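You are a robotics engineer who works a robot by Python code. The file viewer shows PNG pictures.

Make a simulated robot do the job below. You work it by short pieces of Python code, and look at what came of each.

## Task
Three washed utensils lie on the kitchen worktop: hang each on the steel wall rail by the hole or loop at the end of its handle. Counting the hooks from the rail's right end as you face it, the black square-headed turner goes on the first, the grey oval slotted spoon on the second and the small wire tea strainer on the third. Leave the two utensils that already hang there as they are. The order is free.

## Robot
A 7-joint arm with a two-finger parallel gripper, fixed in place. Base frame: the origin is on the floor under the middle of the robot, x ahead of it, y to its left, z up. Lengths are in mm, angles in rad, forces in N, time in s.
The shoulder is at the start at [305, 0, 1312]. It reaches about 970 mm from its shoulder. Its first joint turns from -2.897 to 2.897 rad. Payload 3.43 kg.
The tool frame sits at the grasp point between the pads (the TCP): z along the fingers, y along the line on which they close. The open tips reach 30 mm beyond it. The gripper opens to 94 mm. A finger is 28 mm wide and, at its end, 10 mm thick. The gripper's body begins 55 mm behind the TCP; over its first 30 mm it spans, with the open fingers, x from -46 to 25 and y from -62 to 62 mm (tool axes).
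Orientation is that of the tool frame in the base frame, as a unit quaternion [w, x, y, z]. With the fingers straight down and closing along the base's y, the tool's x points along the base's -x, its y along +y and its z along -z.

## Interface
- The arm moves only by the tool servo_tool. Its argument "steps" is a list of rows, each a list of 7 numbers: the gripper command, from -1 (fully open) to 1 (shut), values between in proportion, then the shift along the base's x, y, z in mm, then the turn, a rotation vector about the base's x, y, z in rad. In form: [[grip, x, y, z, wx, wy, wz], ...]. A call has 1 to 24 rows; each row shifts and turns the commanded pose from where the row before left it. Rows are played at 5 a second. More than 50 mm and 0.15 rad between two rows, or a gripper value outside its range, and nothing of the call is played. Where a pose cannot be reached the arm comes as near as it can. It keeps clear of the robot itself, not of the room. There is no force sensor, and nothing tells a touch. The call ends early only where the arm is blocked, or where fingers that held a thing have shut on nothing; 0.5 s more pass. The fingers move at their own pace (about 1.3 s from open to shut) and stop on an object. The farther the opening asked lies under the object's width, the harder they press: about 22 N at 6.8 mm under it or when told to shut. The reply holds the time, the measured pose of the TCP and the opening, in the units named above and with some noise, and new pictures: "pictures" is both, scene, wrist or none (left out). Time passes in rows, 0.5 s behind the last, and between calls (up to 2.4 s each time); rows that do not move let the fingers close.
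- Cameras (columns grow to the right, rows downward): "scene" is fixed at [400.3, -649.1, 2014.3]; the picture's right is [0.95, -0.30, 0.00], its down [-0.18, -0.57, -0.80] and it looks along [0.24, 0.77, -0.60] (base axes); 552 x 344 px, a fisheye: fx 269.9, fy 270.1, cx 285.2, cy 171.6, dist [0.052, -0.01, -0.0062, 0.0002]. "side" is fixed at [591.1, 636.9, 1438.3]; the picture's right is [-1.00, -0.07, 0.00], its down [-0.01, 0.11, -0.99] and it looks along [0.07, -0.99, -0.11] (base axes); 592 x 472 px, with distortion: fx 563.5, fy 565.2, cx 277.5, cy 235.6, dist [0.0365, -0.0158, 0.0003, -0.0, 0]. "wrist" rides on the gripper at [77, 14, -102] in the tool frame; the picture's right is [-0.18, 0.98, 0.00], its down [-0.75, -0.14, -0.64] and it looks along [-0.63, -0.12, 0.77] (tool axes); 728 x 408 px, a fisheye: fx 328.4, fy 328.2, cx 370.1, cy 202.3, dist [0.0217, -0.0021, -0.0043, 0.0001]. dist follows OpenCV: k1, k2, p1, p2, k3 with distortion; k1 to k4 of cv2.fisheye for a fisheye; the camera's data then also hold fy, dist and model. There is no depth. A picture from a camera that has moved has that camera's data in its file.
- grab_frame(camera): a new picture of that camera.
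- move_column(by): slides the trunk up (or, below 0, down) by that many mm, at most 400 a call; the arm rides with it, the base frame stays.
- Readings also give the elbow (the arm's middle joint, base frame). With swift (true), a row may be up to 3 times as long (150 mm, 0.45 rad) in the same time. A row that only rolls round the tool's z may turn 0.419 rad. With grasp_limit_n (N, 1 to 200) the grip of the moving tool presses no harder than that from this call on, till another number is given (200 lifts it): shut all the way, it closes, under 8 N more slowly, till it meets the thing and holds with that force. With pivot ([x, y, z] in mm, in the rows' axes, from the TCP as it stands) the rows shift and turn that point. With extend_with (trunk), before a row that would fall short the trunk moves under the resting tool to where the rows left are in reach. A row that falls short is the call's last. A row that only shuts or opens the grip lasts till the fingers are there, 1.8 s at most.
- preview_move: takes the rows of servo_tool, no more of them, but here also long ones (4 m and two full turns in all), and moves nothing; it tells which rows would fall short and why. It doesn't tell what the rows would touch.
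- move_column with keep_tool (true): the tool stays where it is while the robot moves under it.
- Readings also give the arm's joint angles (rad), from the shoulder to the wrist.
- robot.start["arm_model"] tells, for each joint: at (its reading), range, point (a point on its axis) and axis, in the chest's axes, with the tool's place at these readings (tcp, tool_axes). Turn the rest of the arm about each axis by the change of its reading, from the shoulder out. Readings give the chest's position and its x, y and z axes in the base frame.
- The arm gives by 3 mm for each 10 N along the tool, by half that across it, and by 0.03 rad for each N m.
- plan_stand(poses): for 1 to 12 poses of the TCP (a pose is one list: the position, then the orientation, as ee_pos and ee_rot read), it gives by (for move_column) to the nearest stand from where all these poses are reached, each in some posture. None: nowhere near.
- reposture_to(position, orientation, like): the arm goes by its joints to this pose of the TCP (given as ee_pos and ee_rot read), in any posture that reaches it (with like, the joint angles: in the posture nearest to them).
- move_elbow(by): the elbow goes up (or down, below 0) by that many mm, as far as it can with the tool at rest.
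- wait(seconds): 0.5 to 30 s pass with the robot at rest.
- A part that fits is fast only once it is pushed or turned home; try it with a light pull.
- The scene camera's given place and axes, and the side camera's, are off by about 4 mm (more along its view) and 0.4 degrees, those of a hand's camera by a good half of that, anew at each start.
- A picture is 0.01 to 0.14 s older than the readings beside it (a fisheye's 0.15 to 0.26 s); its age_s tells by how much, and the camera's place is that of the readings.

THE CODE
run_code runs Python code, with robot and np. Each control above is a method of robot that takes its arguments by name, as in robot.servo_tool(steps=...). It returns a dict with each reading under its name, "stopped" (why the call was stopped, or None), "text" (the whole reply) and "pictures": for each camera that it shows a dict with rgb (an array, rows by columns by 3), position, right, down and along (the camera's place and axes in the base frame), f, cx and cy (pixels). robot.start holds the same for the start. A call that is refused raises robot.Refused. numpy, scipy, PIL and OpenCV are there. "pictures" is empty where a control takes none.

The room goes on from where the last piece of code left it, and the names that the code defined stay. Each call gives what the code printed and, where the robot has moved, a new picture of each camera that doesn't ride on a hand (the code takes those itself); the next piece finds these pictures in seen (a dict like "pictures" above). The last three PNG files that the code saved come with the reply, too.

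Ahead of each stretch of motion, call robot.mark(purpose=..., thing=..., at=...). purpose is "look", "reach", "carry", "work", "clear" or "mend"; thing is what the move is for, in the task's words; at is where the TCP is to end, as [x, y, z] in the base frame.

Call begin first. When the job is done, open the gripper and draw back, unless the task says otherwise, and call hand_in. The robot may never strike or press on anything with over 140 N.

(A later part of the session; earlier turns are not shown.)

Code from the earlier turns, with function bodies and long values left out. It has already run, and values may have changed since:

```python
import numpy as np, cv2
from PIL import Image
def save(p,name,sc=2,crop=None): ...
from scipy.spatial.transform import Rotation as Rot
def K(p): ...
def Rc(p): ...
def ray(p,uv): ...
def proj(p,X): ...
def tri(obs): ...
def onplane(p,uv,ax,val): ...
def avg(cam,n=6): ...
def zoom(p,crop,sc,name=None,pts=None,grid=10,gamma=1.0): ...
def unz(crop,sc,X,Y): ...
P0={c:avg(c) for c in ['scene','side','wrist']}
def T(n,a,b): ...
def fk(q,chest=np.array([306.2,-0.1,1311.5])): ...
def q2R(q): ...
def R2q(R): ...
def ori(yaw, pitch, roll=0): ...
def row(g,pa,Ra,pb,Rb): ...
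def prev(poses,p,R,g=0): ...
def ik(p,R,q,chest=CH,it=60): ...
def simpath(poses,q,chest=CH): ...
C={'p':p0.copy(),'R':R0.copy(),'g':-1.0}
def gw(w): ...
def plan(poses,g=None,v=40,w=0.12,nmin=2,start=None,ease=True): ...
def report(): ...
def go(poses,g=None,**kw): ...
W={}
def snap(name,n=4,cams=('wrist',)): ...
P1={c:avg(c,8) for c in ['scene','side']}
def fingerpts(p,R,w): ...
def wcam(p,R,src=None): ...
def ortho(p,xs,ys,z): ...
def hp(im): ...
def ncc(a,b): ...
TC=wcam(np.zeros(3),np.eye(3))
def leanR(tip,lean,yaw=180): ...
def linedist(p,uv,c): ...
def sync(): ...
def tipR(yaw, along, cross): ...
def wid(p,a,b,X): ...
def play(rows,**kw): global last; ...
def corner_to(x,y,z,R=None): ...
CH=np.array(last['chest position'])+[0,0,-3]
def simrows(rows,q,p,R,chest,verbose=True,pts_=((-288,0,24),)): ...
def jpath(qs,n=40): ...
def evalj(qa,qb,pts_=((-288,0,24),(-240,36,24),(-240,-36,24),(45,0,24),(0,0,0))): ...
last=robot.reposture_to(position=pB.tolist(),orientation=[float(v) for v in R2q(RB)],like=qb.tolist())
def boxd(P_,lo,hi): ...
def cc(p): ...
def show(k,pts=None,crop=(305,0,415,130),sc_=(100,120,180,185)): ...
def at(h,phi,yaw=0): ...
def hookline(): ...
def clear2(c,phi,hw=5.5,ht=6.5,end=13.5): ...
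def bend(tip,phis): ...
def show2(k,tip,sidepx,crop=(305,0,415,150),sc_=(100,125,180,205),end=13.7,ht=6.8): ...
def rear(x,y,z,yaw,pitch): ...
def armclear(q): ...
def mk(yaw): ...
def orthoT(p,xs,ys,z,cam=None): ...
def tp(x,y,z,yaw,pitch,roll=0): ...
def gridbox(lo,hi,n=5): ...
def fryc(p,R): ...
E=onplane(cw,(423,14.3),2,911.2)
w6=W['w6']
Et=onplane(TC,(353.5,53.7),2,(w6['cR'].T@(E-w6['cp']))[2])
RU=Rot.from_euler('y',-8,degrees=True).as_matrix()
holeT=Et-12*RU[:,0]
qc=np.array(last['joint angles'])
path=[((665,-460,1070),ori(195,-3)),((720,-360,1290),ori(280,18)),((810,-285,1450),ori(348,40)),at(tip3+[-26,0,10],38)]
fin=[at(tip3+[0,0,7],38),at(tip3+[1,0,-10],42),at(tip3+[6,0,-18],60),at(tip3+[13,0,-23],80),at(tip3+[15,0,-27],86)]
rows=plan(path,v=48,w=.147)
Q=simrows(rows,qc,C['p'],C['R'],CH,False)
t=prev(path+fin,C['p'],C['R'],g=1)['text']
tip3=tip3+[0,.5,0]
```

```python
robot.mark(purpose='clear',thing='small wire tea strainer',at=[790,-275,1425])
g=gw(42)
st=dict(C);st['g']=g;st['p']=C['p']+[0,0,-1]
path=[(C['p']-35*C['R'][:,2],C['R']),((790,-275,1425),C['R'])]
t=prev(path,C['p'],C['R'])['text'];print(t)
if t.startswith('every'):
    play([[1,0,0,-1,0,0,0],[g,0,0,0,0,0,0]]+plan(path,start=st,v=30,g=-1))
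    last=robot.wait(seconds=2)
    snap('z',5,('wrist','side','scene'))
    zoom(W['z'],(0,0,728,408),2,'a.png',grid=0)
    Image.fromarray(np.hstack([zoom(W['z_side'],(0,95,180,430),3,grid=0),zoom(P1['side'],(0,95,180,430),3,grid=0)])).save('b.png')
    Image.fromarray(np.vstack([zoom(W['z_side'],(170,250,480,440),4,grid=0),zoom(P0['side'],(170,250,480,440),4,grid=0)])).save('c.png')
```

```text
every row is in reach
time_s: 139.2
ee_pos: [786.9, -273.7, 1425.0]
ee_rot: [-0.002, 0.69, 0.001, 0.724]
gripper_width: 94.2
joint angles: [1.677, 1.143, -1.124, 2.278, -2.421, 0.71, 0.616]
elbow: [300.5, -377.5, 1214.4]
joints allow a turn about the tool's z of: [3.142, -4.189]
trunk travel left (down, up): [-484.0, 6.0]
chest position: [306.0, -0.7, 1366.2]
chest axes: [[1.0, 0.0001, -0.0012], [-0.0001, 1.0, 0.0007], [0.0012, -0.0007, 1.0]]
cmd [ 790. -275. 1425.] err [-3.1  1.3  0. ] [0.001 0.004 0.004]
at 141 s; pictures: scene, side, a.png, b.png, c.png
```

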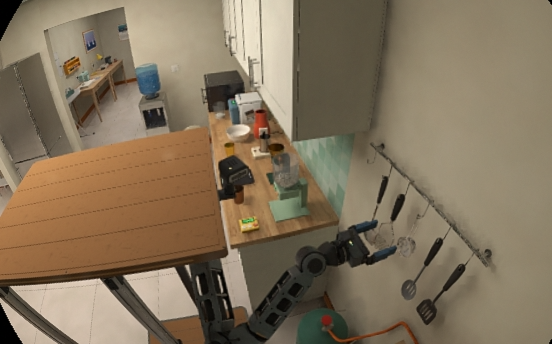

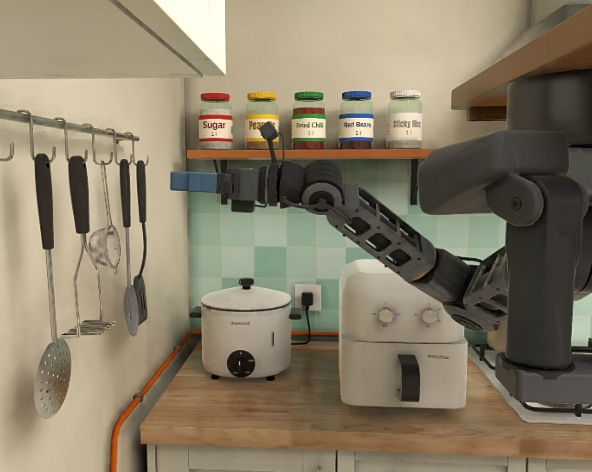

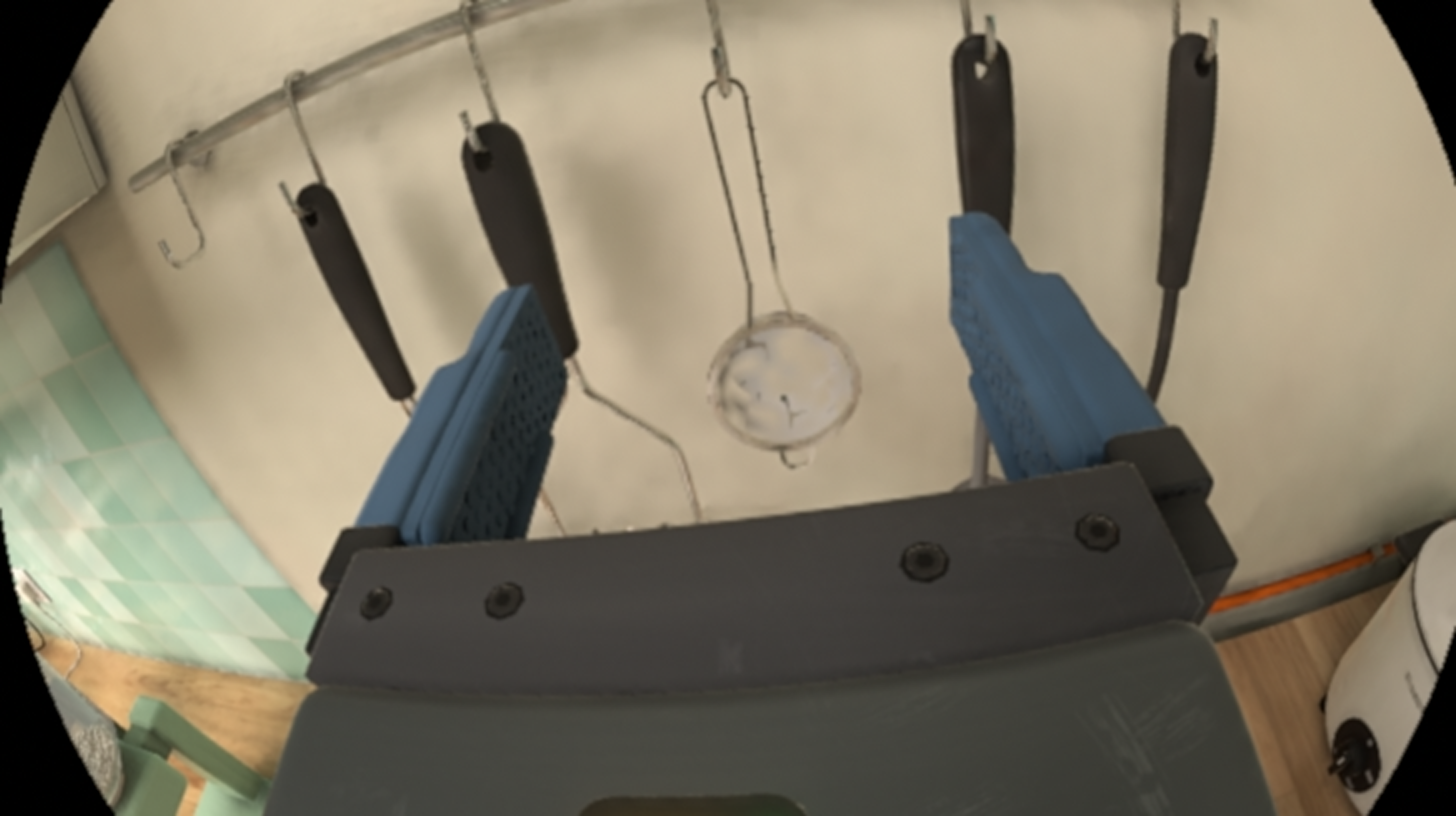

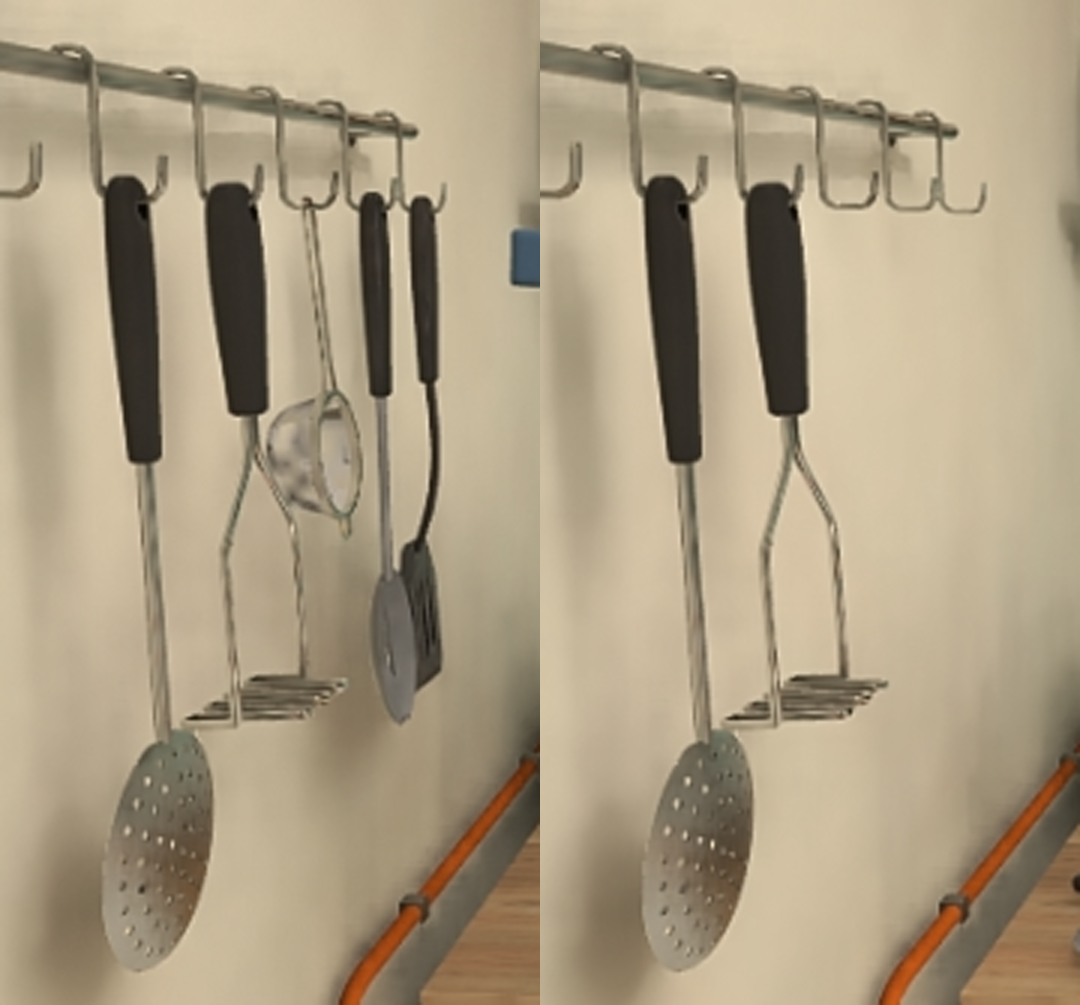

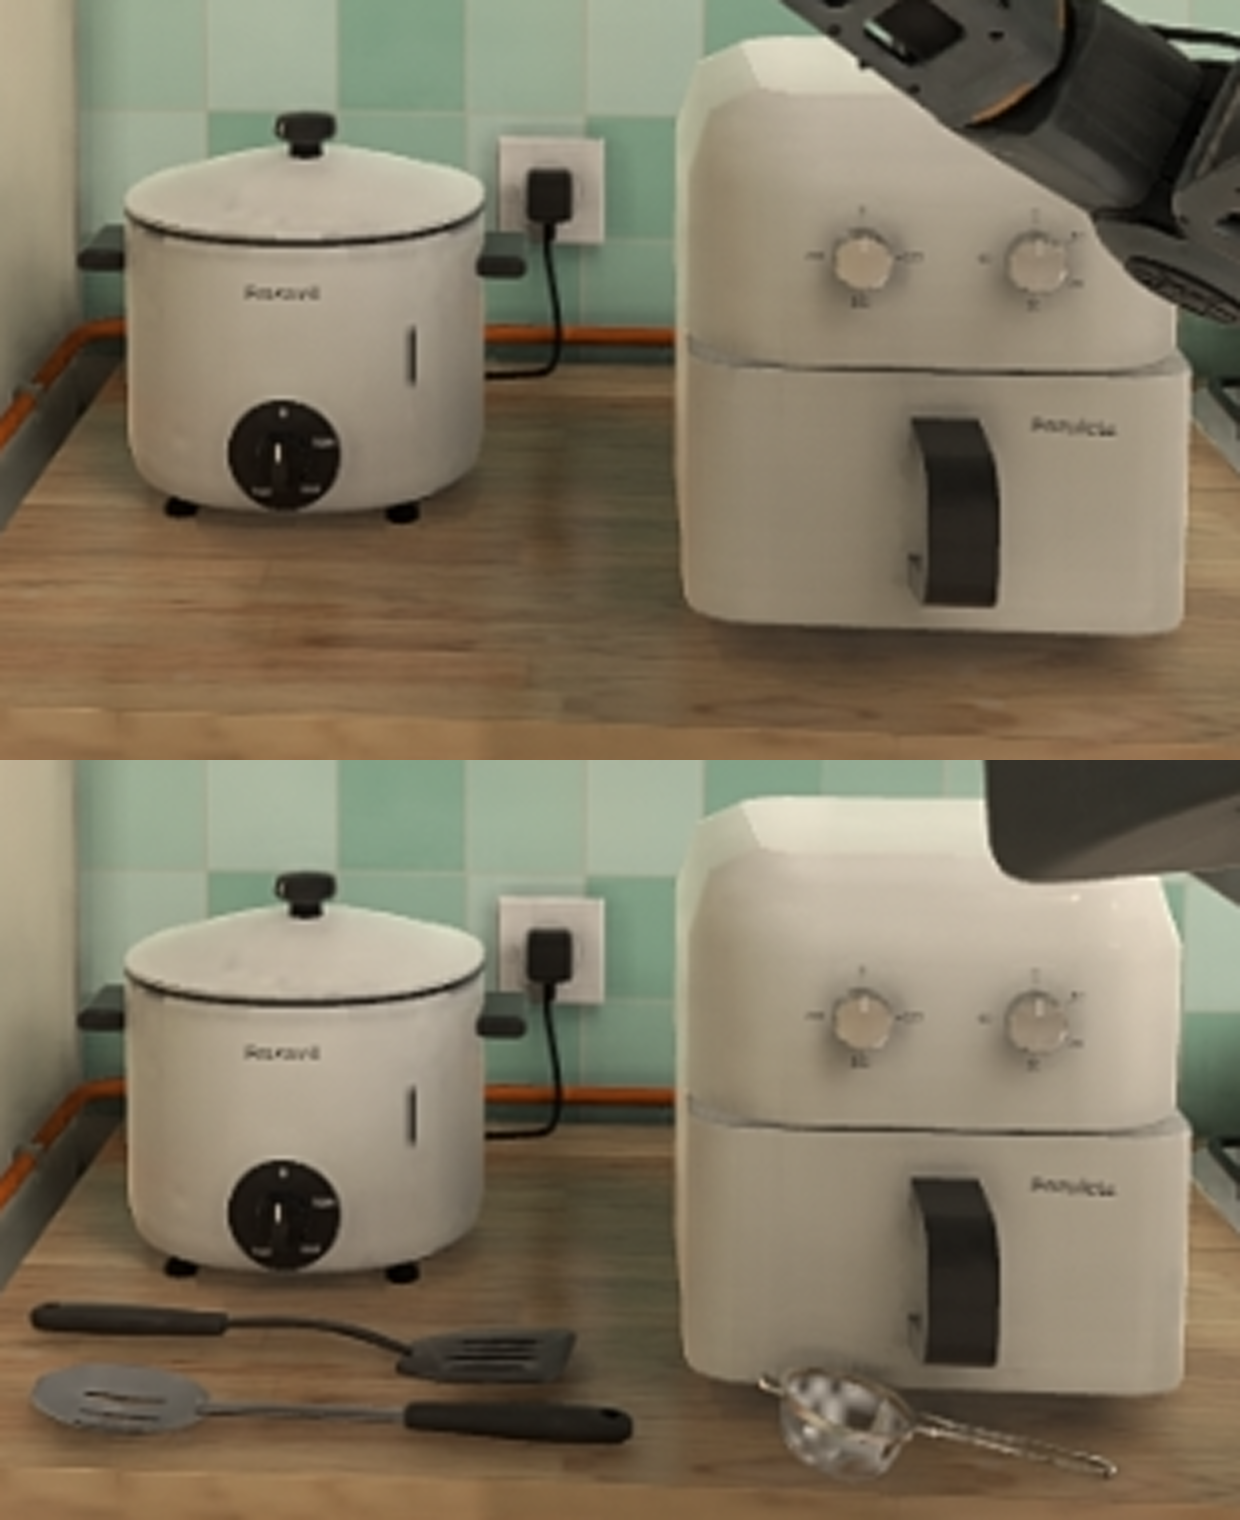

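Request:
hand_in()

```text
Handed in.
```

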